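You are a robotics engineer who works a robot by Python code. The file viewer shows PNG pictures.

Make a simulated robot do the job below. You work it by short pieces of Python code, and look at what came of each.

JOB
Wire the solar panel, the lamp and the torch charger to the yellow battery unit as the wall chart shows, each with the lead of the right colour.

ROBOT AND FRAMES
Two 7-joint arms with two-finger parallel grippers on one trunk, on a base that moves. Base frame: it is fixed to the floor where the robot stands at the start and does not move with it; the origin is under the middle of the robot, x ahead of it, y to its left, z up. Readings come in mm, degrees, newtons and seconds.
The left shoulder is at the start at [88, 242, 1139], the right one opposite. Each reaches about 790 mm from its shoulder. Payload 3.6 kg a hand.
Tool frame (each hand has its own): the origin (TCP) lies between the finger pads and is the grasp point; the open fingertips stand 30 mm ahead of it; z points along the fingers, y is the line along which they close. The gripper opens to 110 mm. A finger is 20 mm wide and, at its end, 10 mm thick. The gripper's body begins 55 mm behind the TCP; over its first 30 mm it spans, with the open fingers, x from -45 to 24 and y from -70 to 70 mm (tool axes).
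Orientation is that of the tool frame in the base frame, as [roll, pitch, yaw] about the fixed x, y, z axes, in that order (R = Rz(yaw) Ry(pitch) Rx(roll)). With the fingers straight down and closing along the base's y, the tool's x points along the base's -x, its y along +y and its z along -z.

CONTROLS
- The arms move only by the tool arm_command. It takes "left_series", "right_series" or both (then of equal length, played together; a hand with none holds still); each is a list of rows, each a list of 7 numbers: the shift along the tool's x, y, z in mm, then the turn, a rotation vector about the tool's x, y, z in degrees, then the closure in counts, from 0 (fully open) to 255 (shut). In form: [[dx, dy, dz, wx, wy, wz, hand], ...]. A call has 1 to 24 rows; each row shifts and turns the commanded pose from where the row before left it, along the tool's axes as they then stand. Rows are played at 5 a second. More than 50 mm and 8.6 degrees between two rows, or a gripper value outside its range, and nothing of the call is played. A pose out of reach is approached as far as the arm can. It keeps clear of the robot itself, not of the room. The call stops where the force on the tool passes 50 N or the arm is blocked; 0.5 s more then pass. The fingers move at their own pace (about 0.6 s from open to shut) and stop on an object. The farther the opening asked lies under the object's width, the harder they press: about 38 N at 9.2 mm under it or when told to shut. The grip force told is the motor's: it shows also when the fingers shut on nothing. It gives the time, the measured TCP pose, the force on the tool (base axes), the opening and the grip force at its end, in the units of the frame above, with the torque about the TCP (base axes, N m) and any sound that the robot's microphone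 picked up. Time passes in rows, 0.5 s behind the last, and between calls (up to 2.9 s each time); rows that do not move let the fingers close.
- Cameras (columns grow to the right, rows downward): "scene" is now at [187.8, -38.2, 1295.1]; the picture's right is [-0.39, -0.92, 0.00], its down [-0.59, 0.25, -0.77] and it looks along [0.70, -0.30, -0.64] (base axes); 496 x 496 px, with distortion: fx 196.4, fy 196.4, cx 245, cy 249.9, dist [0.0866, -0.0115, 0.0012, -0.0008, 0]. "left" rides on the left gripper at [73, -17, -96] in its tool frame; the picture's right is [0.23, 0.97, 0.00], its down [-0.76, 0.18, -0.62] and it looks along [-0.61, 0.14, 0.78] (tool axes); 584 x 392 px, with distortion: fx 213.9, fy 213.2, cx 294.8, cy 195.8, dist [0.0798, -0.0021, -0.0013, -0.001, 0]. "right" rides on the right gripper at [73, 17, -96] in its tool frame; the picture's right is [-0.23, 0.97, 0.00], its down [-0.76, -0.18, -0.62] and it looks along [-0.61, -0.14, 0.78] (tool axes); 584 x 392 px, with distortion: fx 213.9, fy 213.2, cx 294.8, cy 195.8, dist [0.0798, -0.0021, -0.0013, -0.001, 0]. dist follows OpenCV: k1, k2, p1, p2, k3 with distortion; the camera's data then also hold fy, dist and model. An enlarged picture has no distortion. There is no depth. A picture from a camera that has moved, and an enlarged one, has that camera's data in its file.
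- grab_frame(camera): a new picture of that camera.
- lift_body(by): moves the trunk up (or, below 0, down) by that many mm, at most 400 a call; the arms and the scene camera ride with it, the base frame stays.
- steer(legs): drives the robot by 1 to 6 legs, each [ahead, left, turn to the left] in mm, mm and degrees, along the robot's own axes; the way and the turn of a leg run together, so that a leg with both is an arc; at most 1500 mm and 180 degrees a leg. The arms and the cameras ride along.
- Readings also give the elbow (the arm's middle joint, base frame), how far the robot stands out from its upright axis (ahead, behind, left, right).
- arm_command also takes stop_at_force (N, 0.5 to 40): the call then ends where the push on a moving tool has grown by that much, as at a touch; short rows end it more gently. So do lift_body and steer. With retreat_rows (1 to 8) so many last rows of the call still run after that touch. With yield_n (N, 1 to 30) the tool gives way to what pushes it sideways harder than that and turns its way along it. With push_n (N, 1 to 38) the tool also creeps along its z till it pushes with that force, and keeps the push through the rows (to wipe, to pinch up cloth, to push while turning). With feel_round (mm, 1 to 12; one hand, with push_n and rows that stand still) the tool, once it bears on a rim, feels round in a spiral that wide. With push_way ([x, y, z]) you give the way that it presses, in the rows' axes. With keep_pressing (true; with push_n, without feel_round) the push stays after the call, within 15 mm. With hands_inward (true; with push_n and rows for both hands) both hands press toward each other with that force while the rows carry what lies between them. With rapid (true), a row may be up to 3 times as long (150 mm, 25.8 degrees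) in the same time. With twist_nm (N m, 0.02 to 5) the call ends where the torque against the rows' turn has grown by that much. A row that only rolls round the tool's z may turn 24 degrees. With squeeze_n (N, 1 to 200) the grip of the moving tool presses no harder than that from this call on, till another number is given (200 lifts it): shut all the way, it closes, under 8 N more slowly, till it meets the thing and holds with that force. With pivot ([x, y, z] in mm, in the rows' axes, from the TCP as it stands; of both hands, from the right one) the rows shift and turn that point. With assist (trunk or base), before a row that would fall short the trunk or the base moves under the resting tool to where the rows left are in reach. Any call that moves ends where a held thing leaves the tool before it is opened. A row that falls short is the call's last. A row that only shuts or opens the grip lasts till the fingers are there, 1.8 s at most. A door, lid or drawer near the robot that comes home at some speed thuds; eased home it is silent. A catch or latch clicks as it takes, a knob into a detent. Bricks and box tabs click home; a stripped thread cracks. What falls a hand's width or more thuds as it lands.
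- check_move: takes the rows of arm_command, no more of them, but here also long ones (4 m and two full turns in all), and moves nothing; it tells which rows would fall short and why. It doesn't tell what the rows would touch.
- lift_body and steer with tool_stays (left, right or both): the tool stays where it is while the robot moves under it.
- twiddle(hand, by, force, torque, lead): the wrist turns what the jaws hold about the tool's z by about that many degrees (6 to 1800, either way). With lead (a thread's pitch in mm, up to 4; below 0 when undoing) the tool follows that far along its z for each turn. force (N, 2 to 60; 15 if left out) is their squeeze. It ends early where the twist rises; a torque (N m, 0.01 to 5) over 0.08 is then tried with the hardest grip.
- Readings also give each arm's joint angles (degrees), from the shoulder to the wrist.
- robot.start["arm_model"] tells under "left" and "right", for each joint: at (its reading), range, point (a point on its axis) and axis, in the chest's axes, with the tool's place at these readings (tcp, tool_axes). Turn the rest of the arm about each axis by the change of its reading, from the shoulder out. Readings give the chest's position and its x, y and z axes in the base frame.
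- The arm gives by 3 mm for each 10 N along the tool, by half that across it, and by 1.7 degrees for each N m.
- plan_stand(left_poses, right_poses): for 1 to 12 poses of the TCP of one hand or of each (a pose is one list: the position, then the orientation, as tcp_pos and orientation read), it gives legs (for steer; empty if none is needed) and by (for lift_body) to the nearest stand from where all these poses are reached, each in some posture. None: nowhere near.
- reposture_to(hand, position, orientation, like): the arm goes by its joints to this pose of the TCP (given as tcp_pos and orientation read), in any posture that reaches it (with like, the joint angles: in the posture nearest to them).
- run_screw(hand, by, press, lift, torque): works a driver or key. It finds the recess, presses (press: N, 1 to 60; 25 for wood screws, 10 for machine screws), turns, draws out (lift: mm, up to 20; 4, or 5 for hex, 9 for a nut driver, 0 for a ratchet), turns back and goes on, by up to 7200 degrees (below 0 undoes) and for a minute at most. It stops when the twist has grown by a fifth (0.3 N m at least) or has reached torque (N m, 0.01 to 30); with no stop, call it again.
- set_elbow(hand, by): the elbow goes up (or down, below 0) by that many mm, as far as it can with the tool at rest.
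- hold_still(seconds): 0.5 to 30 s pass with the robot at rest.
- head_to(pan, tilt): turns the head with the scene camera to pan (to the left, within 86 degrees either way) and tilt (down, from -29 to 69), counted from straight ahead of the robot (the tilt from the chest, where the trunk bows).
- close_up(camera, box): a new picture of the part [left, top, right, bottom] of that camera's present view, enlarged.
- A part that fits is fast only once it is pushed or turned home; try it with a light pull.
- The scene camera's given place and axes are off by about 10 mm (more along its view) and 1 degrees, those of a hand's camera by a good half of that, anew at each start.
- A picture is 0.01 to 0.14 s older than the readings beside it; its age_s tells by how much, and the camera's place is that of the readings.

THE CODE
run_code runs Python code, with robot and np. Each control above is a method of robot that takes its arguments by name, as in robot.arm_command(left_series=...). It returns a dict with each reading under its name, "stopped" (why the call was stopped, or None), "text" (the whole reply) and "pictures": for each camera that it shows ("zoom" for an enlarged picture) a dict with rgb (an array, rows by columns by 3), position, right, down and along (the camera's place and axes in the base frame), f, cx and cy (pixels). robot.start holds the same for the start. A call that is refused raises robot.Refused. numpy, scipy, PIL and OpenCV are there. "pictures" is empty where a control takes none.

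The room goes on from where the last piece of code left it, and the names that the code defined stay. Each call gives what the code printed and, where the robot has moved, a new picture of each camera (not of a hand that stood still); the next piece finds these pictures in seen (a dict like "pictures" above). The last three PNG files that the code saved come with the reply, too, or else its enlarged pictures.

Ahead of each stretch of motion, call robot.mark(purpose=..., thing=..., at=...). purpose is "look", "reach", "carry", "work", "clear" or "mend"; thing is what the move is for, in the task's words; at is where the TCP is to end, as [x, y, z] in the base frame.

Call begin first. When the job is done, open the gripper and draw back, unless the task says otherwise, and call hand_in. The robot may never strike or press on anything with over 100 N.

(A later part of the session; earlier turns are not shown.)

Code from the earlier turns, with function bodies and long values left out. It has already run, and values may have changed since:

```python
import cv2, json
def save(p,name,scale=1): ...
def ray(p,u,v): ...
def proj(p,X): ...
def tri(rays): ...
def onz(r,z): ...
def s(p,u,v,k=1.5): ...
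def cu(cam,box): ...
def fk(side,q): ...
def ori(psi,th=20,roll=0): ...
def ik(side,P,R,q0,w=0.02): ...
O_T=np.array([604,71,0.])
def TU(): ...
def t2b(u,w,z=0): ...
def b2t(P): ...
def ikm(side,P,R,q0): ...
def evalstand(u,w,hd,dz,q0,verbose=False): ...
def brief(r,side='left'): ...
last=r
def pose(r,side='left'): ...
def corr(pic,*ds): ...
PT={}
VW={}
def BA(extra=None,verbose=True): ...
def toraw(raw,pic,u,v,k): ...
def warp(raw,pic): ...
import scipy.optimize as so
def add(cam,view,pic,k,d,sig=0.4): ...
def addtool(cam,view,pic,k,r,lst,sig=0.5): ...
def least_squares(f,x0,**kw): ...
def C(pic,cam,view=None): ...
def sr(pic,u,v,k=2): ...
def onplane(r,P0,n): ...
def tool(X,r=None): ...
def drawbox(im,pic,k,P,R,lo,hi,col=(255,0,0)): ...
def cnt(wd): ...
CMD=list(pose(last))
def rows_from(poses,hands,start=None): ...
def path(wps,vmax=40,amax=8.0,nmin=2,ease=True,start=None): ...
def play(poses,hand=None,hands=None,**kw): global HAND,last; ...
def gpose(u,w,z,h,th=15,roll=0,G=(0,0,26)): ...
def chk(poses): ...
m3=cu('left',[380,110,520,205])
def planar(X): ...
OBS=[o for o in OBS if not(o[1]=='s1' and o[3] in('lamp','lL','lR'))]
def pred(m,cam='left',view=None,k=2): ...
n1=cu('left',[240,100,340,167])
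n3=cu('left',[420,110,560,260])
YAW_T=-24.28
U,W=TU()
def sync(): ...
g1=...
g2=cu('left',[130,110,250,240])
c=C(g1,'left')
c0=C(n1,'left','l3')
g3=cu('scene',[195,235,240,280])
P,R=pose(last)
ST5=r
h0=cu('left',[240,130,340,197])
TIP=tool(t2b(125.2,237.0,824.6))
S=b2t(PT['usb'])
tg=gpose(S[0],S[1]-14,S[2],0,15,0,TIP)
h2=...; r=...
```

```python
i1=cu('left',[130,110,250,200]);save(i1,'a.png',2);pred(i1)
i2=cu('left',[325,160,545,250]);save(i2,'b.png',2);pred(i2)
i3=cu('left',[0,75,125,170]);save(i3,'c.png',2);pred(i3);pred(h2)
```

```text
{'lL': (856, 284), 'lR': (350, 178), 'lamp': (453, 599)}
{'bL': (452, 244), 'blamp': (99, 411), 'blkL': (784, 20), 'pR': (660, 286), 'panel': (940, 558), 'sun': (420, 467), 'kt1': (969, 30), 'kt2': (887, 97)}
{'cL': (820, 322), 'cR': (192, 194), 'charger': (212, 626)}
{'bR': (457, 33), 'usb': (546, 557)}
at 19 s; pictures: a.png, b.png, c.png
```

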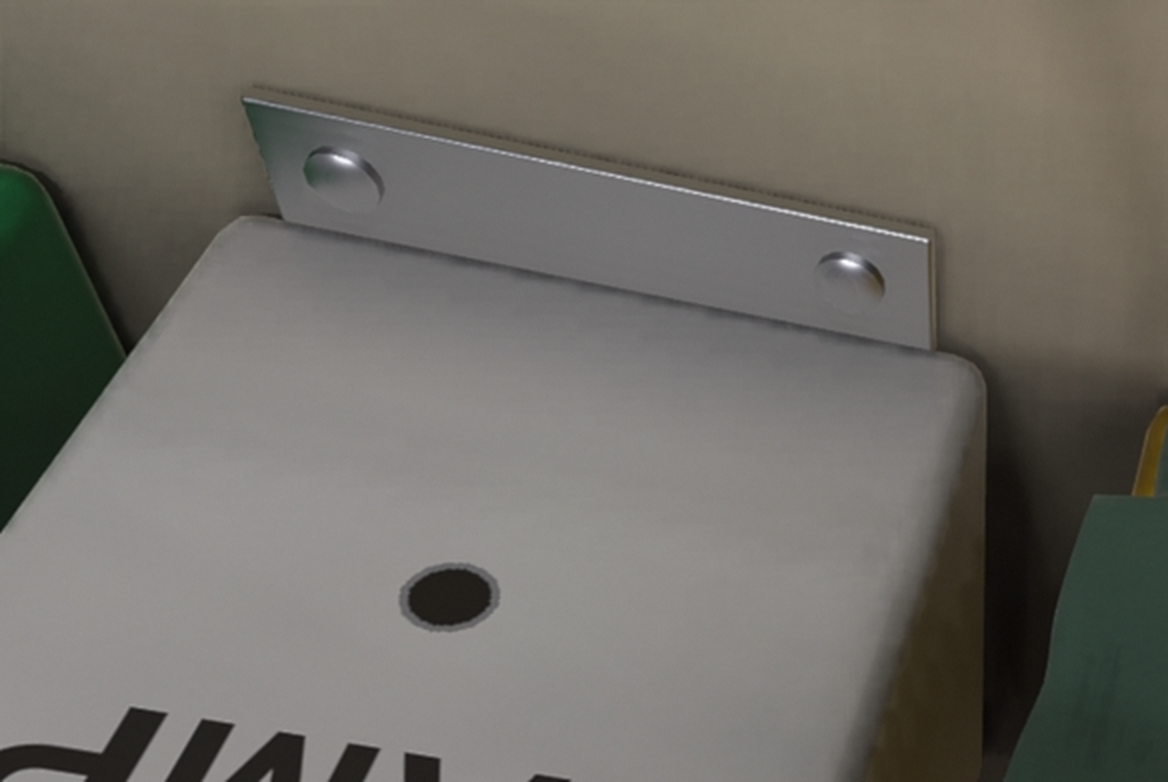

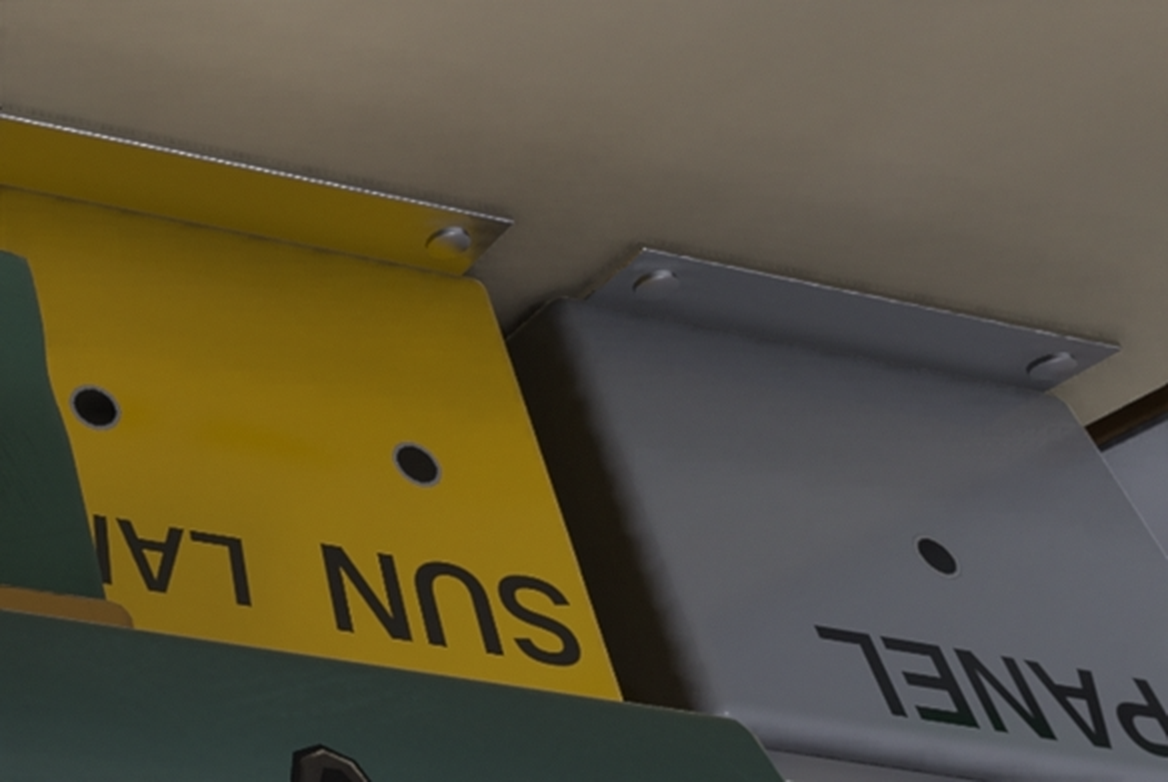

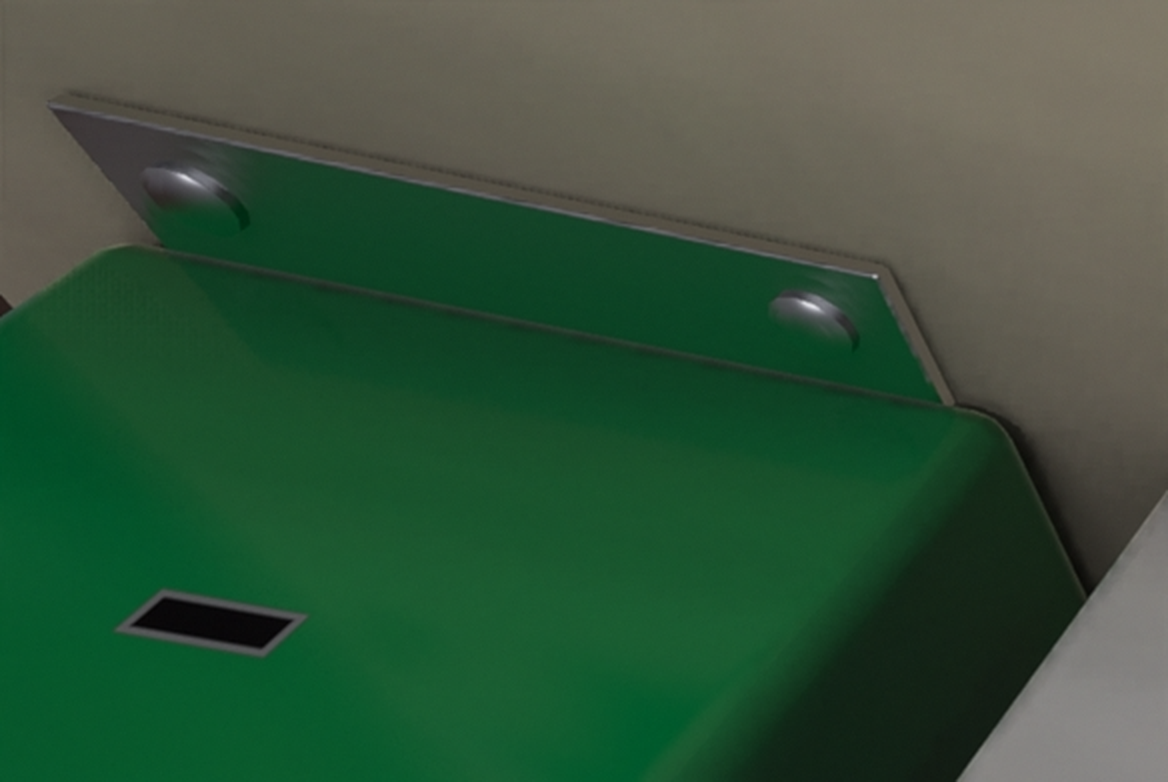

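```python
add('left','l6',i1,2,dict(lR=(343,180),lL=(850,283),lamp=(449.5,597)),0.25)
add('left','l6',i2,2,dict(blamp=(95.5,407),sun=(417,465),panel=(937,556),bL=(449,240),pR=(655,282),pL=(1050,365)),0.25)
add('left','l6',i3,2,dict(cR=(195,200),cL=(813,324),charger=(213.5,623)),0.25)
OBS=[o for o in OBS if o[3] not in('blkL',)];PT.pop('blkL')
s_=BA(planar,['panel','sun','blamp','usb','lamp','charger','bL','kt1','kt2'])
c=C(h2,'left','l6');S=b2t(PT['usb'])
for uv in((648,531),(640,608),(476,501),(456,577)): print('sock',b2t(onplane(sr(c,*uv),PT['usb'],W))-S)
P,R=pose(last);print('tip nominal',b2t(P+R@TIP)-S)
c5=C(h0,'left')
for uv,z in(((588,697),826.9),((428,665),826.9),((640,657),829.6),((745,364),829.6),((453,304),829.6),((476,188),819.6),((753,249),819.6)):
    X=tool(onz(sr(c5,*uv),z),ST5);Xw=P+R@X
    c6=C(h2,'left');M6=np.array([c6['right'],c6['down'],c6['along']]);M=np.array([c['right'],c['down'],c['along']])
    print(X,b2t(M.T@M6@(Xw-c6['position'])+c['position'])-S)
print(VW['l6'])
```

```text
cost 42.4 n 349 od [-1.44  0.43  0.07]
scene [12.31  2.9  15.48 -0.05  0.28 -0.72] [1.79 1.67 1.53 0.17 0.19 0.18]
left [ 4.13  2.22 -3.2   0.25 -0.12  0.43] [0.32 0.33 0.51 0.09 0.09 0.1 ]
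right [-5.85 -4.43 -0.56  0.23 -0.17 -0.12] [2.43 2.48 2.07 0.25 0.25 0.24]
bL [ 805.3 -193.9  821.5] [158.7 292.4 821.5] [0.7 0.6 0.9]
blamp [ 784.6 -255.4  864.5] [223.3 298.8 864.5] [1.  0.5 0.9]
charger [ 690.8 -462.6  864.2] [450.7 298.6 864.2] [0.7 0.6 0.7]
kt1 [ 763.4 -138.2  826.8] [125.1 231.3 826.8] [0.7 1.  1.2]
kt2 [ 774.1 -143.6  827.2] [125.6 243.3 827.2] [0.8 1.1 1.3]
lamp [ 729.4 -376.8  864.4] [356.6 298.4 864.4] [0.7 0.5 0.7]
panel [ 845.  -122.5  864.4] [ 77.2 299.2 864.4] [1.3 1.  0.9]
sun [ 806.  -208.   864.6] [171.3 298.8 864.6] [0.8 0.6 0.8]
usb [ 763.1 -303.1  864.5] [275.6 298.9 864.5] [1.3 0.8 1. ]
sock [-7.4 -0.  -3.6]
sock [-7.3  0.   3.2]
sock [ 5.2  0.  -3.5]
sock [5.8 0.  3.3]
tip nominal [  0.2 -14.4   0.2]
[-21.    5.5  30.6] [ -5.6 -16.9   2.8]
[-20.9  -5.   30.8] [  5.  -17.    2.6]
[-13.8   7.4  25.8] [ -7.4 -25.1   5.5]
[11.   7.5 19.3] [ -7.5 -50.8   5.4]
[10.9 -8.5 19.7] [  8.5 -50.6   5.1]
[13.  -8.2 29.4] [  8.1 -50.1  -4.9]
[13.   7.8 29.1] [ -7.8 -50.2  -4.6]
[ 0.3  0.2 -0.1 -0.  -0.   0. ]
at 19 s; pictures: none, as the robot has not moved
```

```python
P,R=pose(last);uv=proj(C(seen['scene'],'scene'),P+R@[0,0,26])
j1=cu('scene',[uv[0]-22,uv[1]-22,uv[0]+22,uv[1]+22])
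def gam(a,g=0.55): return (255*(a/255.)**g).astype(np.uint8)
im=cv2.resize(gam(j1['rgb']),None,fx=4,fy=4,interpolation=cv2.INTER_CUBIC)
cj=C(j1,'scene','s1')
save(im[600:1400,600:1400].copy(),'a.png')
Rp=ori(YAW_T,0)
drawbox(im,cj,4,P+R@[12,0,24.4],Rp,(-26,-8,-5),(0,8,5))
drawbox(im,cj,4,P,R,(-10,8.15,0),(10,17.5,30),(255,255,0));drawbox(im,cj,4,P,R,(-10,-8.15,0),(10,-17.5,30),(255,255,0))
save(im[600:1400,600:1400],'b.png')
save(np.vstack([gam(g1['rgb'])[10:190,200:410],gam(h0['rgb'])[32:212,200:410]]),'c.png',3.5)
print(g1['f'],h0['f'],g1['cx'],h0['cx'])
```

```text
1254.5 1254.5 319.5 319.5
at 19 s; pictures: a.png, b.png, c.png
```

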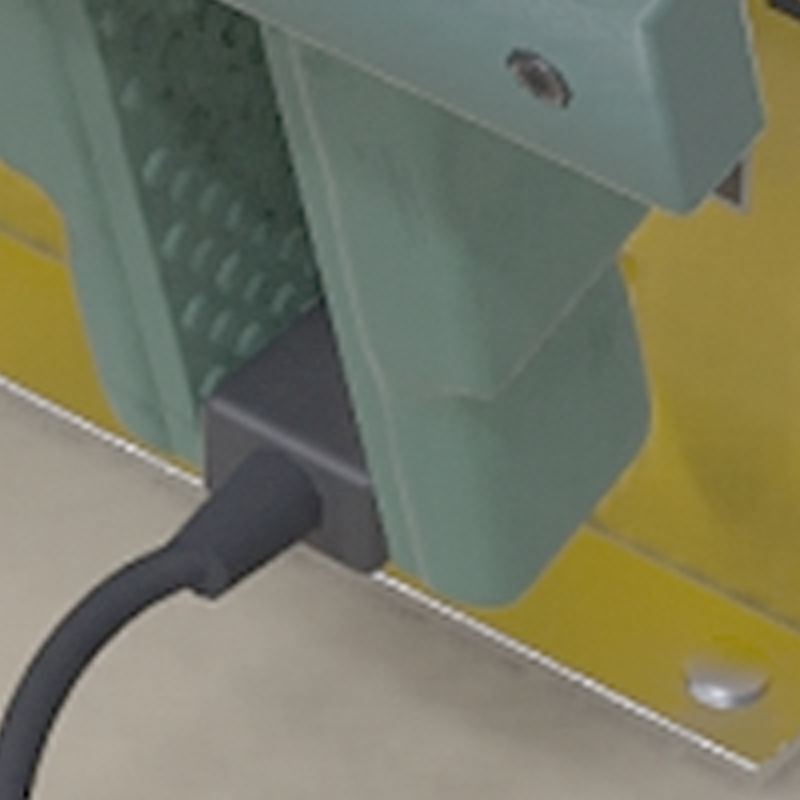

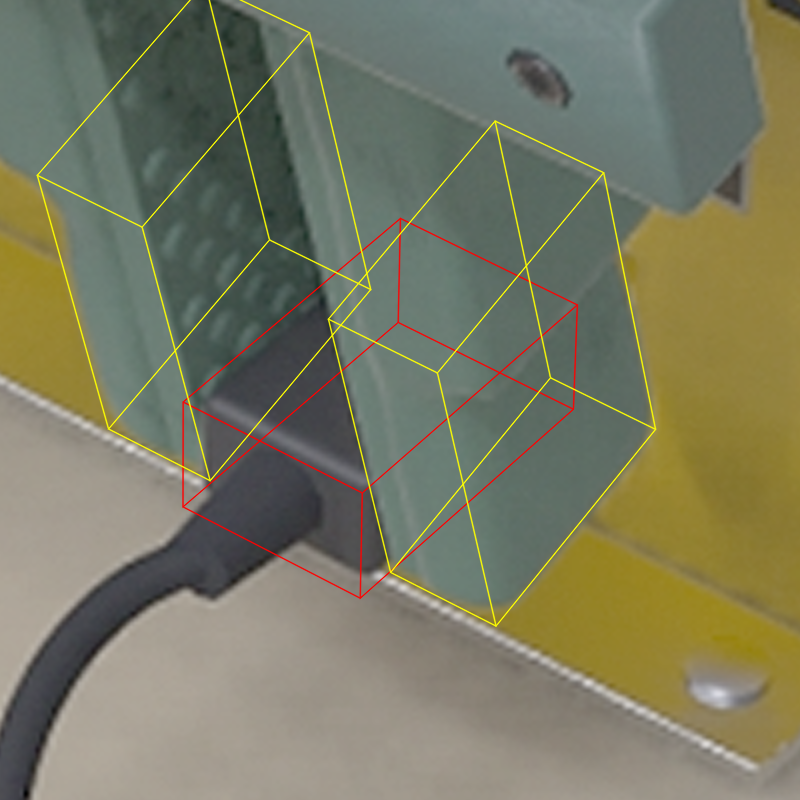

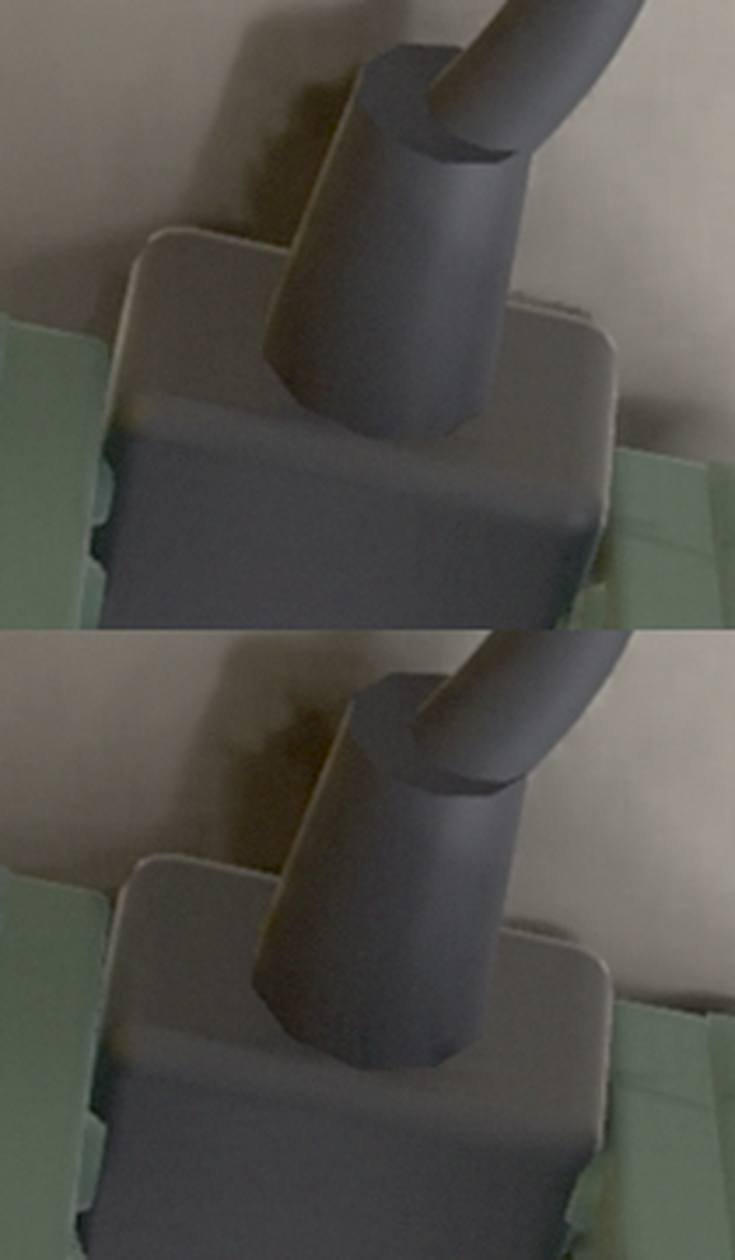

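```python
TIP=np.array([-21.3,-0.3,33.7])
def tipnow(name): 
    P,R=pose(last);return b2t(P+R@TIP)-b2t(PT[name])
print(tipnow('usb'))
sync();tg=gpose(S[0]-0.2,S[1]-2.0,S[2]+0.1,0,14.9,-0.9,TIP)
r=play(path([tg],vmax=4,nmin=4),stop_at_force=4);print(tipnow('usb'))
h3=cu('left',[235,150,335,217]);save(gam(h3['rgb'],.7),'a.png',2);pred(h3)
```

```text
[  0.5 -15.8  -0.4]
t 20.8 stopped None pos [734.6, -291.1, 891.8] ori [-179.4, 15.1, 155.8] F [-0.7, 0.4, -2.3] T [0.06, 0.13, 0.0] w 14.9 gf 37.8 q [106.3, 52.3, -109.3, 87.7, 105.6, -73.4, 57.4]
  err [-0.4 -1.7  0.1] [ 0.2 -0.3 -0.1] F uwz [-0.1 -0.8 -2.3]
   ["left joints allow a turn about the tool's z of: [230.0, -120.0]"]
[ 1.4 -1.6  0.3]
{'usb': (564, 441)}
at 21 s; pictures: scene, left, a.png
```

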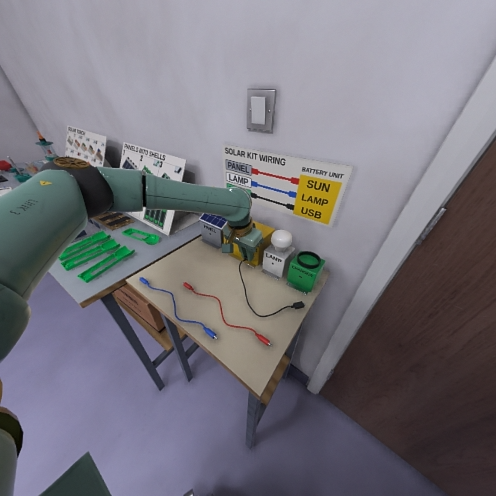

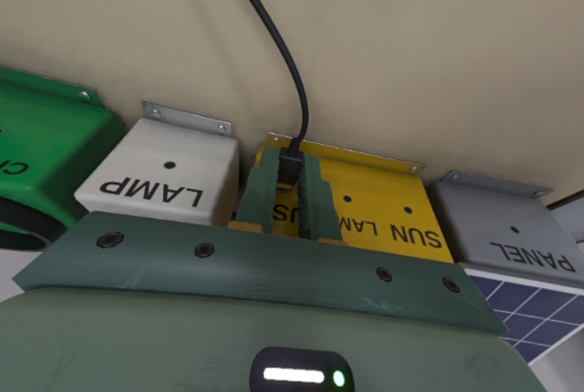

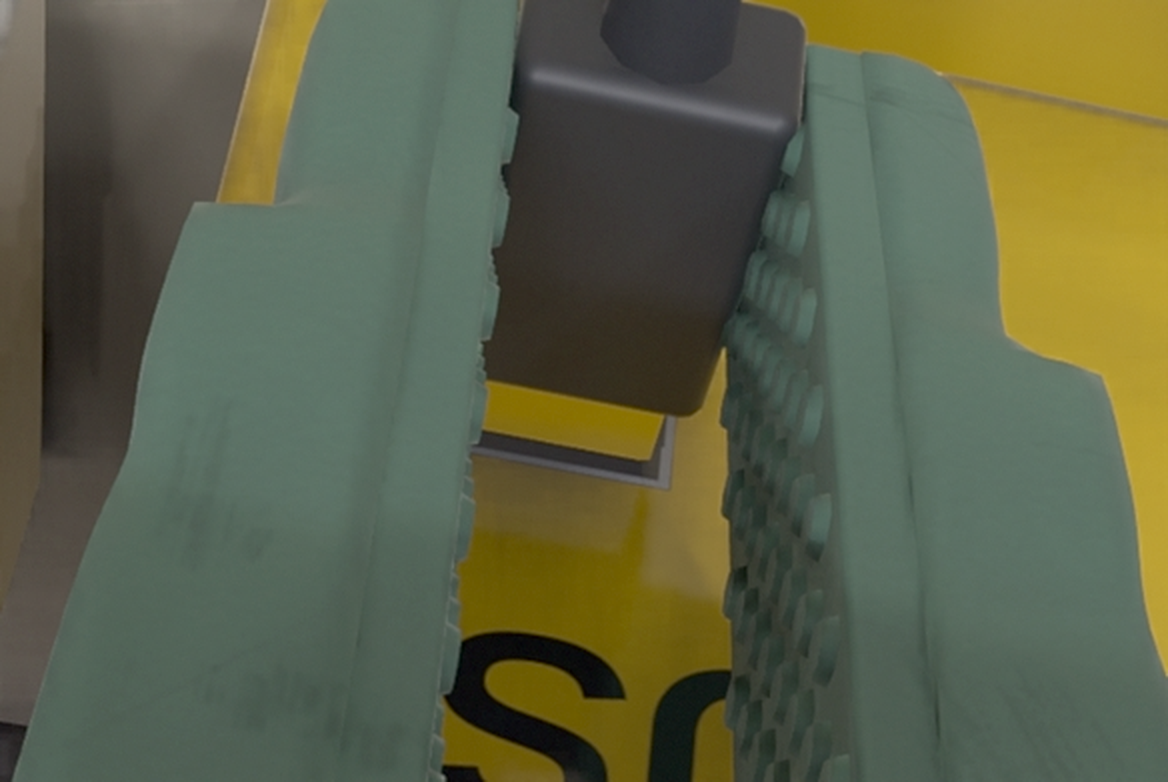

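```python
def FT(r):
    M=np.array([U,W,[0,0,1]]);
    with np.printoptions(precision=2): print('F uwz',M@r['left_ft_force'],'T uwz',M@r['left_ft_torque'])
r=robot.hold_still(seconds=0.6);last=r;FT(r);print(r['text']);print(tipnow('usb'))
h3=cu('left',[235,150,335,217]);c=C(h3,'left')
print(b2t(onplane(sr(c,671,490),PT['usb'],W))-S,b2t(onplane(sr(c,648,461),PT['usb'],W))-S)
```

```text
F uwz [-0.09 -1.03 -2.1 ] T uwz [-0.09  0.04 -0.01]
time_s: 21.4
left_tcp_pos: [734.6, -291.2, 891.8]
left_orientation: [-179.4, 15.1, 155.8]
left_ft_force: [-0.9, 0.5, -2.1]
left_mean force: [-0.96, 0.15, -2.46]
left_ft_torque: [0.07, 0.07, -0.01]
left_grip_width: 14.9
left_grasp_force: 38.4
left_joint angles: [106.3, 52.2, -109.3, 87.7, 105.6, -73.4, 57.4]
left_elbow: [519.8, -45.3, 1148.0]
right_tcp_pos: [305.9, -869.1, 1143.8]
right_orientation: [-180.0, -0.2, 156.5]
right_ft_force: [-1.5, -0.7, 0.5]
right_mean force: [-0.44, 0.17, -0.01]
right_ft_torque: [-0.02, -0.04, -0.02]
right_grip_width: 109.9
right_grasp_force: 0.1
right_joint angles: [144.4, 65.8, -107.8, 103.6, 164.0, -137.0, 90.2]
right_elbow: [35.6, -913.9, 1237.4]
trunk travel left (down, up): [-256.0, 508.0]
robot x, y, heading: [52.7, -358.9, -23.7]
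stands out: [626.0, 303.0, 544.0, 585.0]
chest position: [116.4, -385.7, 1142.3]
chest axes: [[0.8993, -0.393, -0.1917], [0.4004, 0.9163, -0.0001], [0.1757, -0.0767, 0.9815]]
head pan, tilt: [36.0, 38.1]
[ 1.5 -1.5  0.3]
[-7.4  0.   2.3] [-5.7  0.   0.3]
at 21 s; pictures: scene, 061_zoom.png
```

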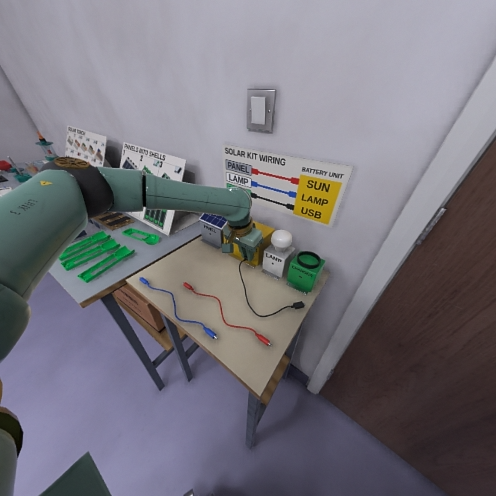

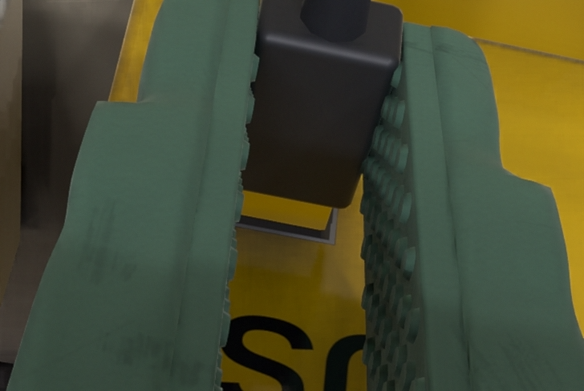

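```python
sync();tg=(CMD[0]+W*13+[0,0,-0.5],CMD[1])
robot.mark(purpose='work',thing='black lead, USB plug into the battery unit USB socket',at=[float(v) for v in CMD[0]+W*9])
r=play(path([tg],vmax=2,ease=False),stop_at_force=20);FT(r);print(tipnow('usb'))
h3=cu('left',[235,150,335,217]);save(gam(h3['rgb'],.7),'a.png',2);pred(h3)
```

```text
t 23.2 stopped None pos [743.2, -292.9, 891.0] ori [-179.5, 14.7, 155.8] F [-10.2, 5.8, 1.9] T [0.08, 0.23, 0.03] w 14.9 gf 37.6 q [105.6, 50.3, -108.7, 84.1, 107.0, -73.8, 55.6]
  err [-3.3  3.6 -0.3] [0.3 0.3 0. ] F uwz [ -1.1 -11.7   1.9]
   ["left joints allow a turn about the tool's z of: [230.0, -120.0]", 'heard: snap']
F uwz [ -1.09 -11.68   1.9 ] T uwz [-0.24 -0.02  0.03]
[-0.5  6.8 -0.7]
{'usb': (588, 345)}
at 23 s; pictures: scene, left, a.png
```

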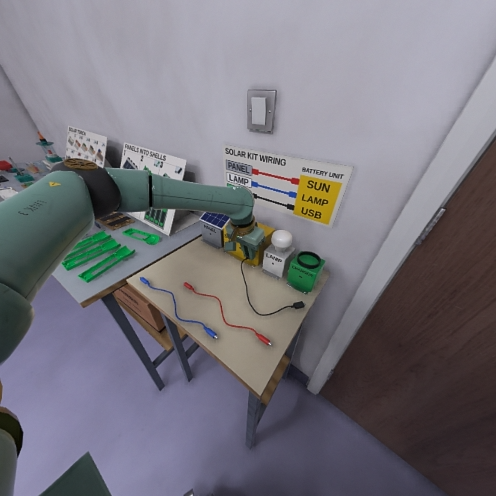

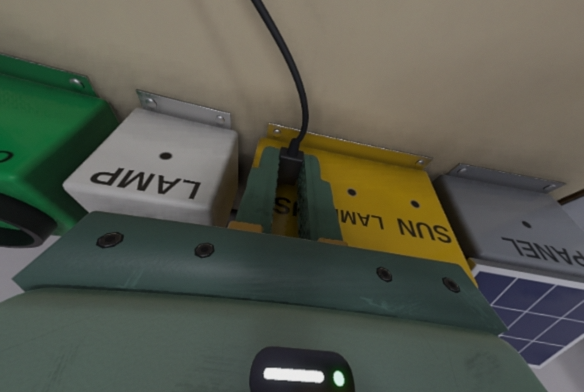

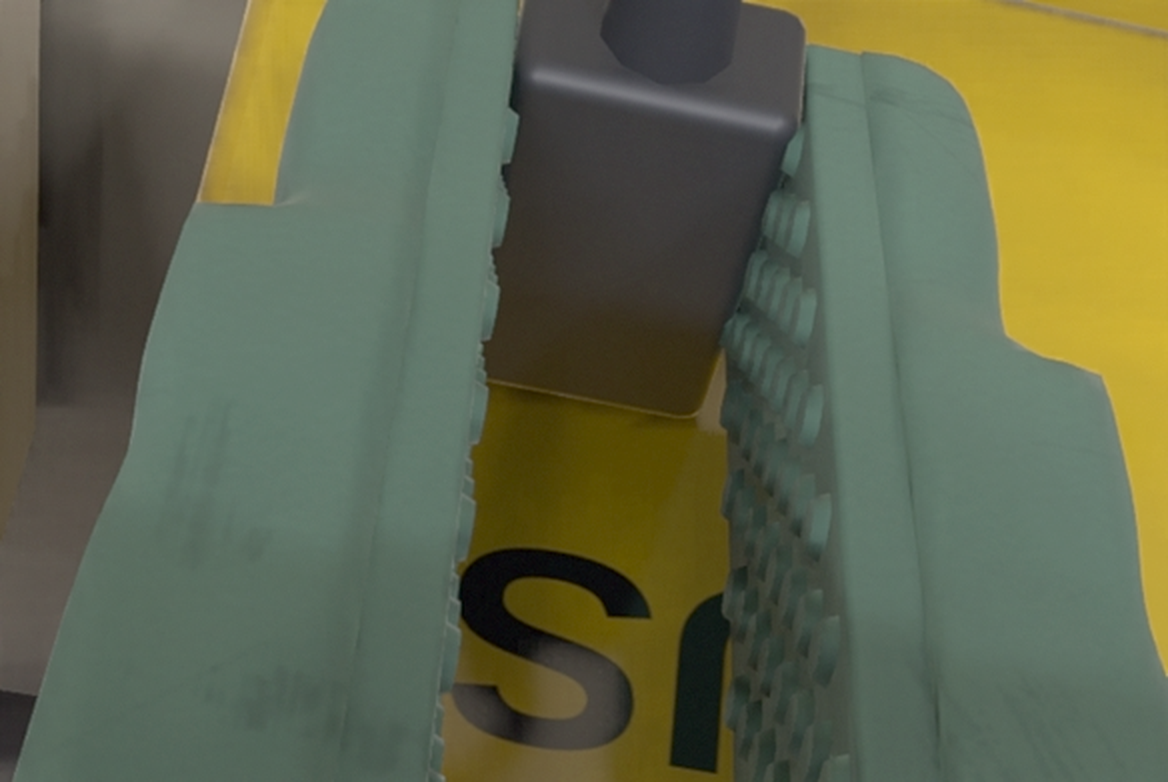

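```python
sync();tg=(CMD[0]-W*1.2,CMD[1])
r=play([tg]);FT(r);print(tipnow('usb'))
Fw=W@r['left_ft_force']
if Fw<1.5:
    sync();d=(2.5-Fw)/2.6;r=play(path([(CMD[0]-W*d,CMD[1])],vmax=2.5,ease=False));FT(r);print(d,tipnow('usb'))
```

```text
t 23.7 stopped None pos [743.2, -292.9, 891.0] ori [-179.6, 14.8, 155.8] F [-7.5, 5.5, 1.1] T [0.11, 0.15, 0.03] w 14.9 gf 37.6 q [105.6, 50.4, -108.7, 84.2, 106.9, -73.8, 55.7]
  err [ 1.1 -0.5  0. ] [ 0.  -0.1  0. ] F uwz [-1.9 -9.1  1.1]
   ["left joints allow a turn about the tool's z of: [230.0, -120.0]"]
F uwz [-1.93 -9.1   1.1 ] T uwz [-0.18  0.04  0.03]
[-0.6  6.9 -0.6]
t 24.7 stopped None pos [743.0, -292.8, 890.7] ori [-179.3, 15.5, 155.8] F [0.8, 1.1, 1.2] T [-0.04, -0.08, 0.01] w 14.9 gf 38.2 q [105.7, 51.0, -108.7, 85.3, 105.9, -73.2, 56.3]
  err [ 3.9 -1.7 -0.3] [-0.6 -0.5 -0.1] F uwz [-1.3  0.3  1.2]
   ["left joints allow a turn about the tool's z of: [230.0, -120.0]"]
F uwz [-1.33  0.28  1.2 ] T uwz [ 0.09 -0.    0.01]
4.460838679294728 [-0.4  7.  -0.6]
at 25 s; pictures: scene
```

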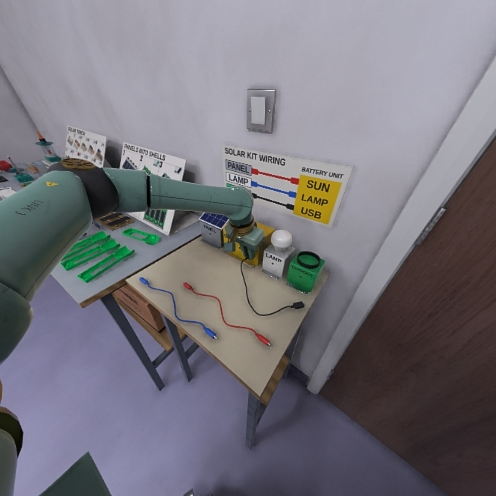

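```python
sync();r=play([(CMD[0]-W*1.4,CMD[1])]);FT(r);print(tipnow('usb'))
k1=cu('scene',[270,280,325,335]);save(gam(k1['rgb'],.7),'a.png',2)
```

```text
t 25.0 stopped None pos [742.9, -292.8, 890.6] ori [-179.4, 15.6, 155.8] F [5.6, -0.6, 0.8] T [-0.01, -0.14, 0.04] w 14.9 gf 38.0 q [105.7, 51.2, -108.7, 85.7, 105.4, -73.0, 56.6]
  err [ 1.2 -0.6 -0.1] [ 0.  -0.1  0. ] F uwz [-1.8  5.4  0.8]
   ["left joints allow a turn about the tool's z of: [230.0, -120.0]"]
F uwz [-1.76  5.35  0.8 ] T uwz [0.13 0.05 0.04]
[-0.4  6.9 -0.6]
at 25 s; pictures: scene, a.png
```

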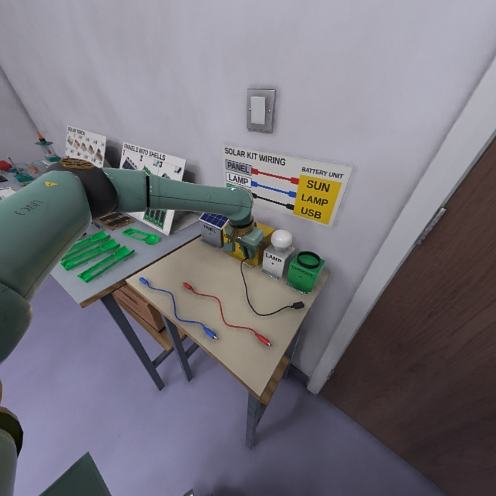

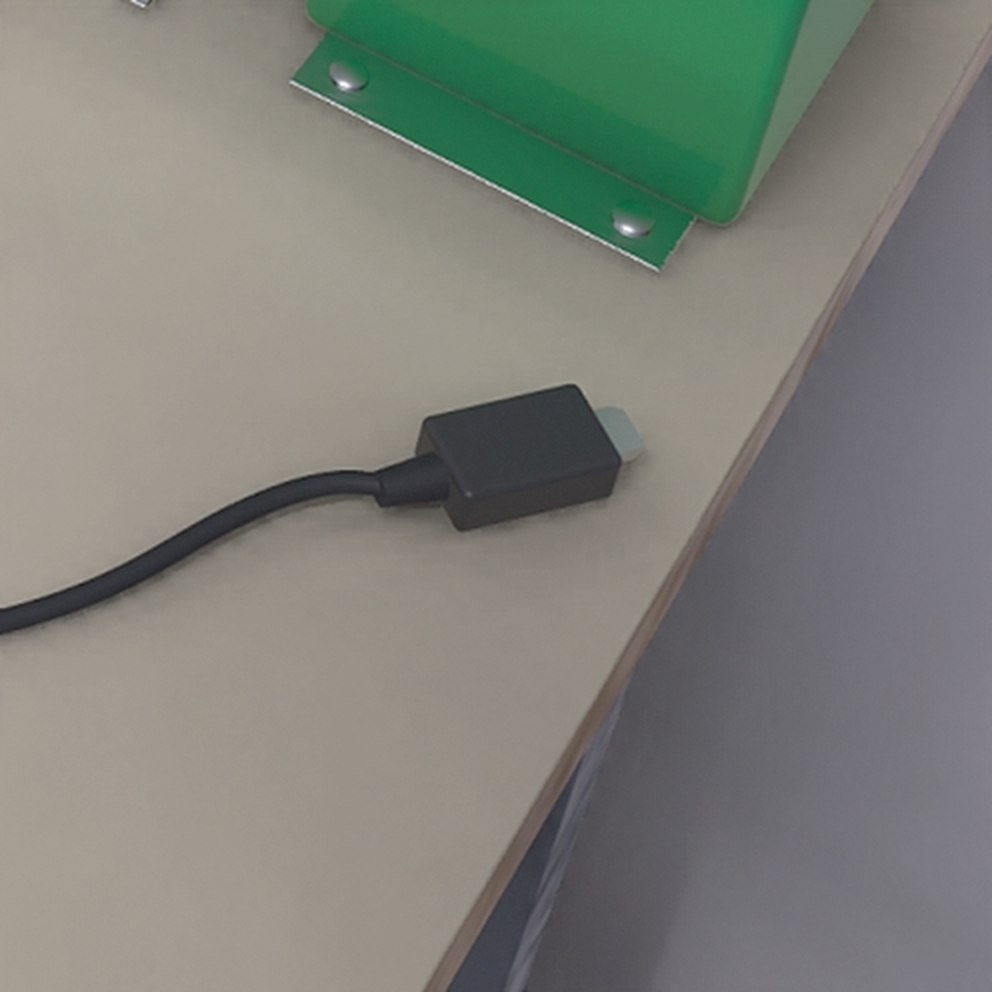

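```python
from scipy import ndimage as ndi
from scipy.spatial import ConvexHull
def cmask(rgb,col):
    a=cv2.GaussianBlur(rgb,(0,0),0.7).astype(float)+1;sm=a.sum(2)
    return (a[...,0]/sm>0.52)&(a[...,1]/a[...,0]<0.55) if col=='red' else (a[...,2]/sm>0.43)
def sdf(m): return ndi.distance_transform_edt(~m)-ndi.distance_transform_edt(m)+np.where(m,.5,-.5)
def circ(c,a,r,n=24):
    e1=np.cross(a,[0,0,1.]);e1/=np.linalg.norm(e1);e2=np.cross(a,e1);t=np.linspace(0,2*np.pi,n,endpoint=False)
    return c+r*(np.outer(np.cos(t),e1)+np.outer(np.sin(t),e2))
def projN(p,X):
    X=X-p['position'];z=X@p['along'];return np.c_[p['f']*(X@p['right'])/z+p['cx'],p['f']*(X@p['down'])/z+p['cy']]
def outline(p,c,a,L,r,n=60):
    q=projN(p,np.r_[circ(c+a*L/2,a,r-.5),circ(c+a*(L/2-.6),a,r),circ(c-a*(L/2-.6),a,r),circ(c-a*L/2,a,r-.5)]);h=ConvexHull(q)
    m=projN(p,c[None])[0];d=projN(p,(c+a)[None])[0]-m;a0=np.arctan2(d[1],d[0])
    t=a0+np.radians(np.sign(np.linspace(-1,1,n))*np.interp(np.abs(np.linspace(-1,1,n)),[0,.45,.65,.8,1],[0,30,70,125,150]));D=np.c_[np.cos(t),np.sin(t)]
    num=-(h.equations[:,:2]@m+h.equations[:,2]);den=D@h.equations[:,:2].T
    k=np.where(den>1e-9,num/np.maximum(den,1e-9),1e9).min(1);return m+D*k[:,None]
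def axis(h,pit=0):
    a=np.radians(h+YAW_T);b=np.radians(pit);return np.array([np.cos(a)*np.cos(b),np.sin(a)*np.cos(b),np.sin(b)])
def fitplug(pics,col,x0,free):
    D=[sdf(cmask(p['rgb'],col)) for p in pics];x0=np.array(x0,float)
    def f(y):
        x=x0.copy();x[free]=y;res=[]
        for p,d in zip(pics,D):
            o=outline(p,t2b(*x[:3]),axis(x[3],x[6]),x[4],x[5])-.5
            res.append(ndi.map_coordinates(d,[o[:,1],o[:,0]],order=1,mode='nearest'))
        return np.concatenate(res)
    y=x0[free]
    for fs in(5,1): 
        s_=so.least_squares(lambda z:f(z+y),np.zeros(len(y)),loss='cauchy',f_scale=fs,jac='3-point');y=y+s_.x
    x=x0.copy();x[free]=y;return x,float(np.median(np.abs(s_.fun)))
pp=[C(n3,'left','l3'),C(m3,'left','l2')]
with np.printoptions(precision=2):
    xr,e=fitplug(pp,'red',list(b2t(PT['redL']))+[90,28,6.5,0],[0,1,2,3,4,5,6]);print(xr,e)
    xb,e=fitplug(pp,'blue',list(b2t(PT['blueL']))+[90,28,6.5,0],[0,1,2,3,4,5,6]);print(xb,e)
    print('pin end',b2t(onz(sr(pp[0],584,302),xr[2])))
k2=cu('scene',[130,220,320,380]);save(gam(k2['rgb'],.8),'a.png',2)
def topview(pic,z=821,k=2):
    uu,ww=np.meshgrid(np.arange(0,520*k)/k,310-np.arange(0,330*k)/k)
    X=O_T+uu.reshape(-1,1)*U+ww.reshape(-1,1)*W+[0,0,z];q=(projN(pic,X)-.5).astype(np.float32).reshape(*uu.shape,2)
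    im=cv2.remap(gam(pic['rgb'],.8),q[...,0],q[...,1],cv2.INTER_CUBIC)
    for u in range(0,520,50):
        for w in range(0,310,50): cv2.circle(im,(u*k,(310-w)*k),2 if u%100 or w%100 else 4,(255,255,255),-1)
    return im
save(topview(C(k2,'scene','s1')),'b.png')
```

```text
[184.15  92.56 825.89  89.92  28.02   5.73   0.26] 0.31391690894254204
[ 60.65  27.65 826.15  90.09  25.32   5.76   0.97] 0.2575009975292968
pin end [160.97  92.82 825.89]
at 25 s; pictures: a.png, b.png
```

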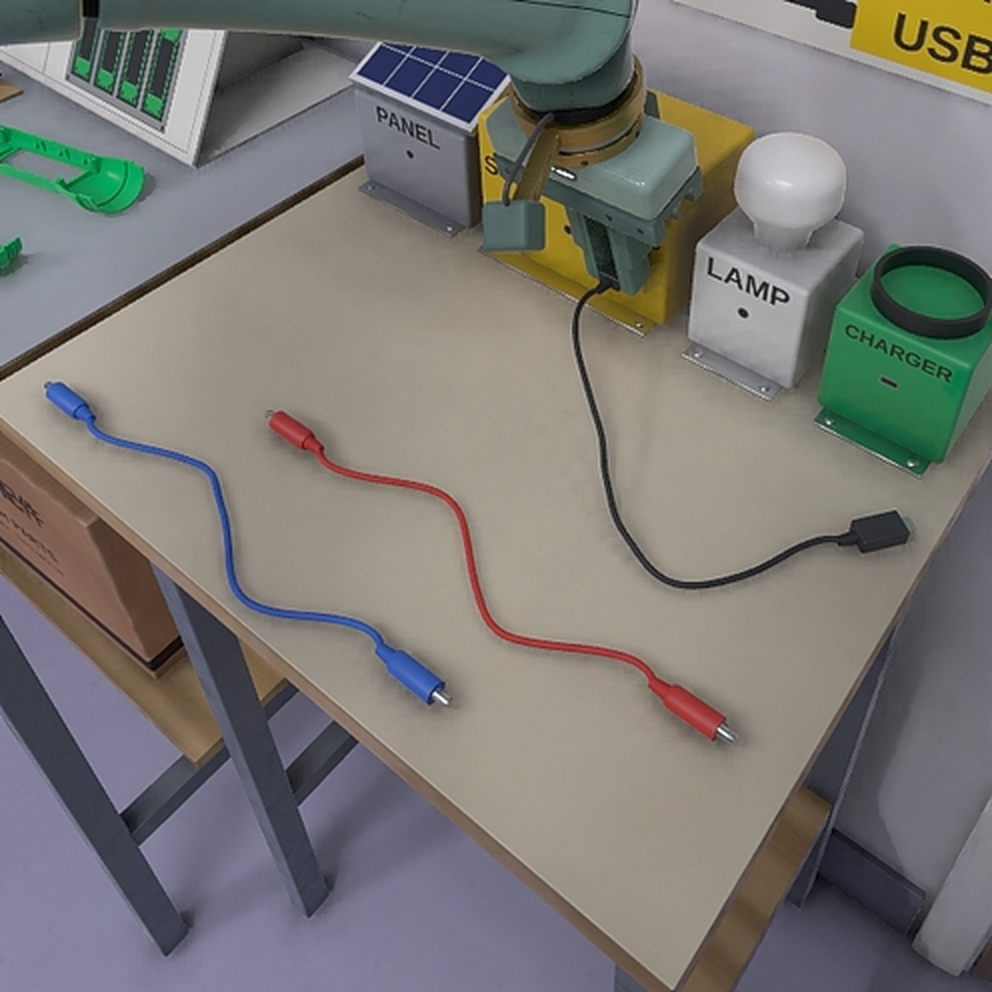

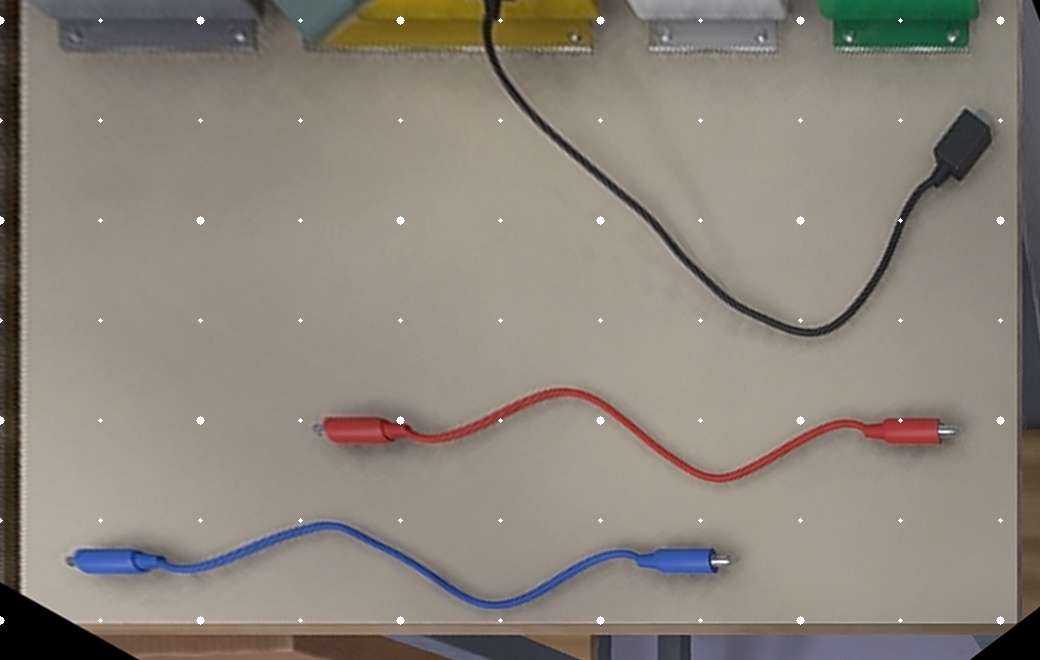

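```python
sync();CMD[0]=CMD[0]-np.array([2.5,-1.6,-0.2]);CMD[1]=ori(YAW_T,15.1,-0.7)
def gnow():
    P,R=pose(last);return b2t(P+R@[0,0,26])
g=gnow()
pre=gpose(186,92.6,845,90,12)
p=path([(CMD[0]+[0,0,20]-W*4,CMD[1]),gpose(g[0]-20,g[1]-50,900,20,14),gpose(190,105,868,82,12),pre],vmax=30)
print(len(p));chk(p+[gpose(185.7,92.6,827,90,12)])
```

```text
14
every row is in reach
at 25 s; pictures: scene
```

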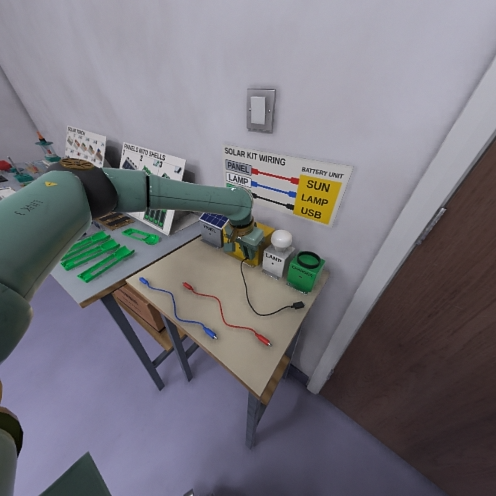

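```python
def L3(v): return [float(x) for x in v]
robot.mark(purpose='clear',thing='black lead, USB plug',at=L3(CMD[0]+[0,0,20]))
r=play([tuple(CMD)],hands=[cnt(30)])
robot.mark(purpose='reach',thing='red lead, first plug',at=L3(gpose(185.7,92.6,827,90,12)[0]))
r=play(p);print(gnow())
q1=cu('left',[240,110,340,177]);save(gam(q1['rgb'],.8),'a.png',2)
x,e=fitplug([C(q1,'left')],'red',[184.2,92.6,825.8,90,28,5.8,0],[0,1,3,5]);print(x,e)
```

```text
t 27.1 stopped None pos [743.5, -291.6, 891.1] ori [-179.2, 15.2, 156.0] F [0.6, -0.4, -0.2] T [0.01, 0.0, 0.01] w 29.9 gf 0.0 q [105.6, 51.2, -108.6, 85.2, 106.2, -73.3, 56.0]
  err [ 3.1 -0.4  0.3] [-0.1 -0.1  0.1] F uwz [ 0.1  0.7 -0.2]
   ["left joints allow a turn about the tool's z of: [230.0, -120.0]"]
t 30.3 stopped None pos [611.2, -142.8, 870.3] ori [-179.8, 11.9, -114.1] F [0.2, -0.3, 0.2] T [0.0, 0.0, -0.03] w 29.9 gf 0.1 q [118.7, 73.7, -126.3, 115.1, 104.9, -93.6, 160.5]
  err [ 1.5 -1.2 -0.1] [-0.2 -0.1  0.1] F uwz [0.2 0.3 0.2]
   ["left joints allow a turn about the tool's z of: [330.0, -10.0]"]
[186.6  94.6 844.9]
[185.5  92.  825.8  90.4  28.    5.8   0. ] 0.2904545403220027
at 30 s; pictures: scene, left, a.png
```

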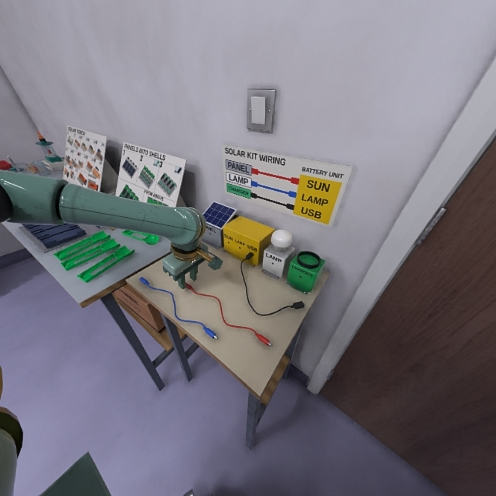

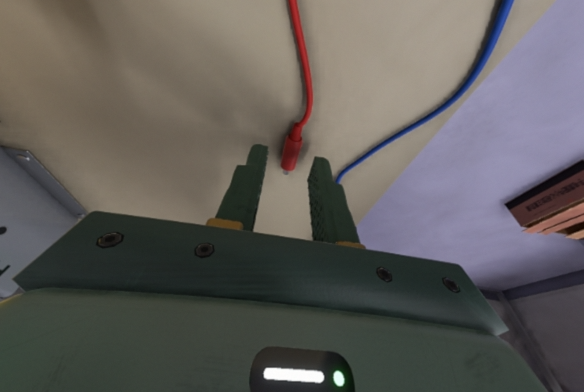

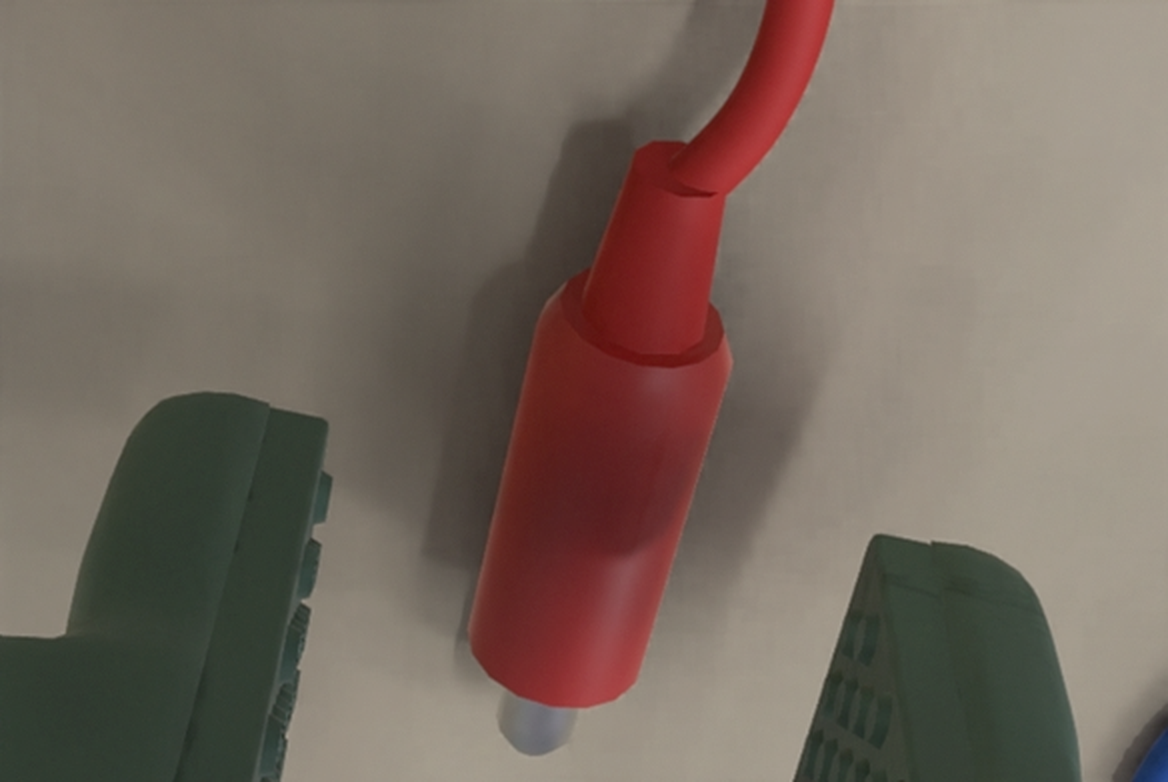

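```python
def descend_close(u,w,z,h,th,roll=0,wd=None,over=1.5):
    sync();r=play(path([gpose(u,w,z-over,h,th,roll)],vmax=5,nmin=4),hand=cnt(wd) if wd else None,stop_at_force=4);g=gnow();print('G',g)
    if g[2]>z+1.2 and not r['stopped']:
        sync();r=play([(CMD[0]+[0,0,z+.3-g[2]],CMD[1])]);g=gnow();print('G',g)
    if g[2]<=z+1.5:
        sync();r=play([tuple(CMD)],hands=[255]);print('G',gnow());return True
    return False
ok=descend_close(186.7,92.3,826.3,90.2,12)
q2=cu('left',[240,130,340,197]);save(gam(q2['rgb'],.8),'a.png',2);STq2=last
with np.printoptions(precision=2):
    x,e=fitplug([C(q2,'left')],'red',[185,92.3,825.8,90,28,5.8,0],[0,1,3,5]);print(x,e)
    print(tool(t2b(*x[:3])),tool(t2b(*x[:3])+axis(90)*23.3))
```

```text
t 31.9 stopped None pos [608.7, -141.5, 851.6] ori [-179.8, 12.0, -114.2] F [0.7, 0.8, 0.9] T [0.01, -0.01, -0.03] w 29.7 gf 0.1 q [115.7, 73.3, -126.6, 114.5, 101.5, -90.2, 159.9]
  err [-0.5  0.6  1.4] [-0.1 -0.2 -0.2] F uwz [-1.   0.3  0.9]
   ["left joints allow a turn about the tool's z of: [330.0, -10.0]"]
G [186.4  91.7 826.2]
t 32.5 stopped None pos [608.8, -141.9, 851.5] ori [-180.0, 11.9, -114.4] F [-0.8, -0.7, 1.5] T [0.0, 0.05, 0.02] w 10.4 gf 37.6 q [115.7, 73.1, -126.6, 114.4, 101.6, -90.3, 159.9]
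  err [ 0.1 -0.4 -0.1] [-0.   0.2 -0.2] F uwz [ 1.  -0.4  1.5]
   ["left joints allow a turn about the tool's z of: [330.0, -10.0]"]
G [186.7  91.9 826.1]
[183.18  90.36 825.8   89.91  28.     4.75   0.  ] 1.1846132423444984
[-3.42  1.58 26.98] [-26.22   1.62  31.79]
at 33 s; pictures: scene, left, a.png
```

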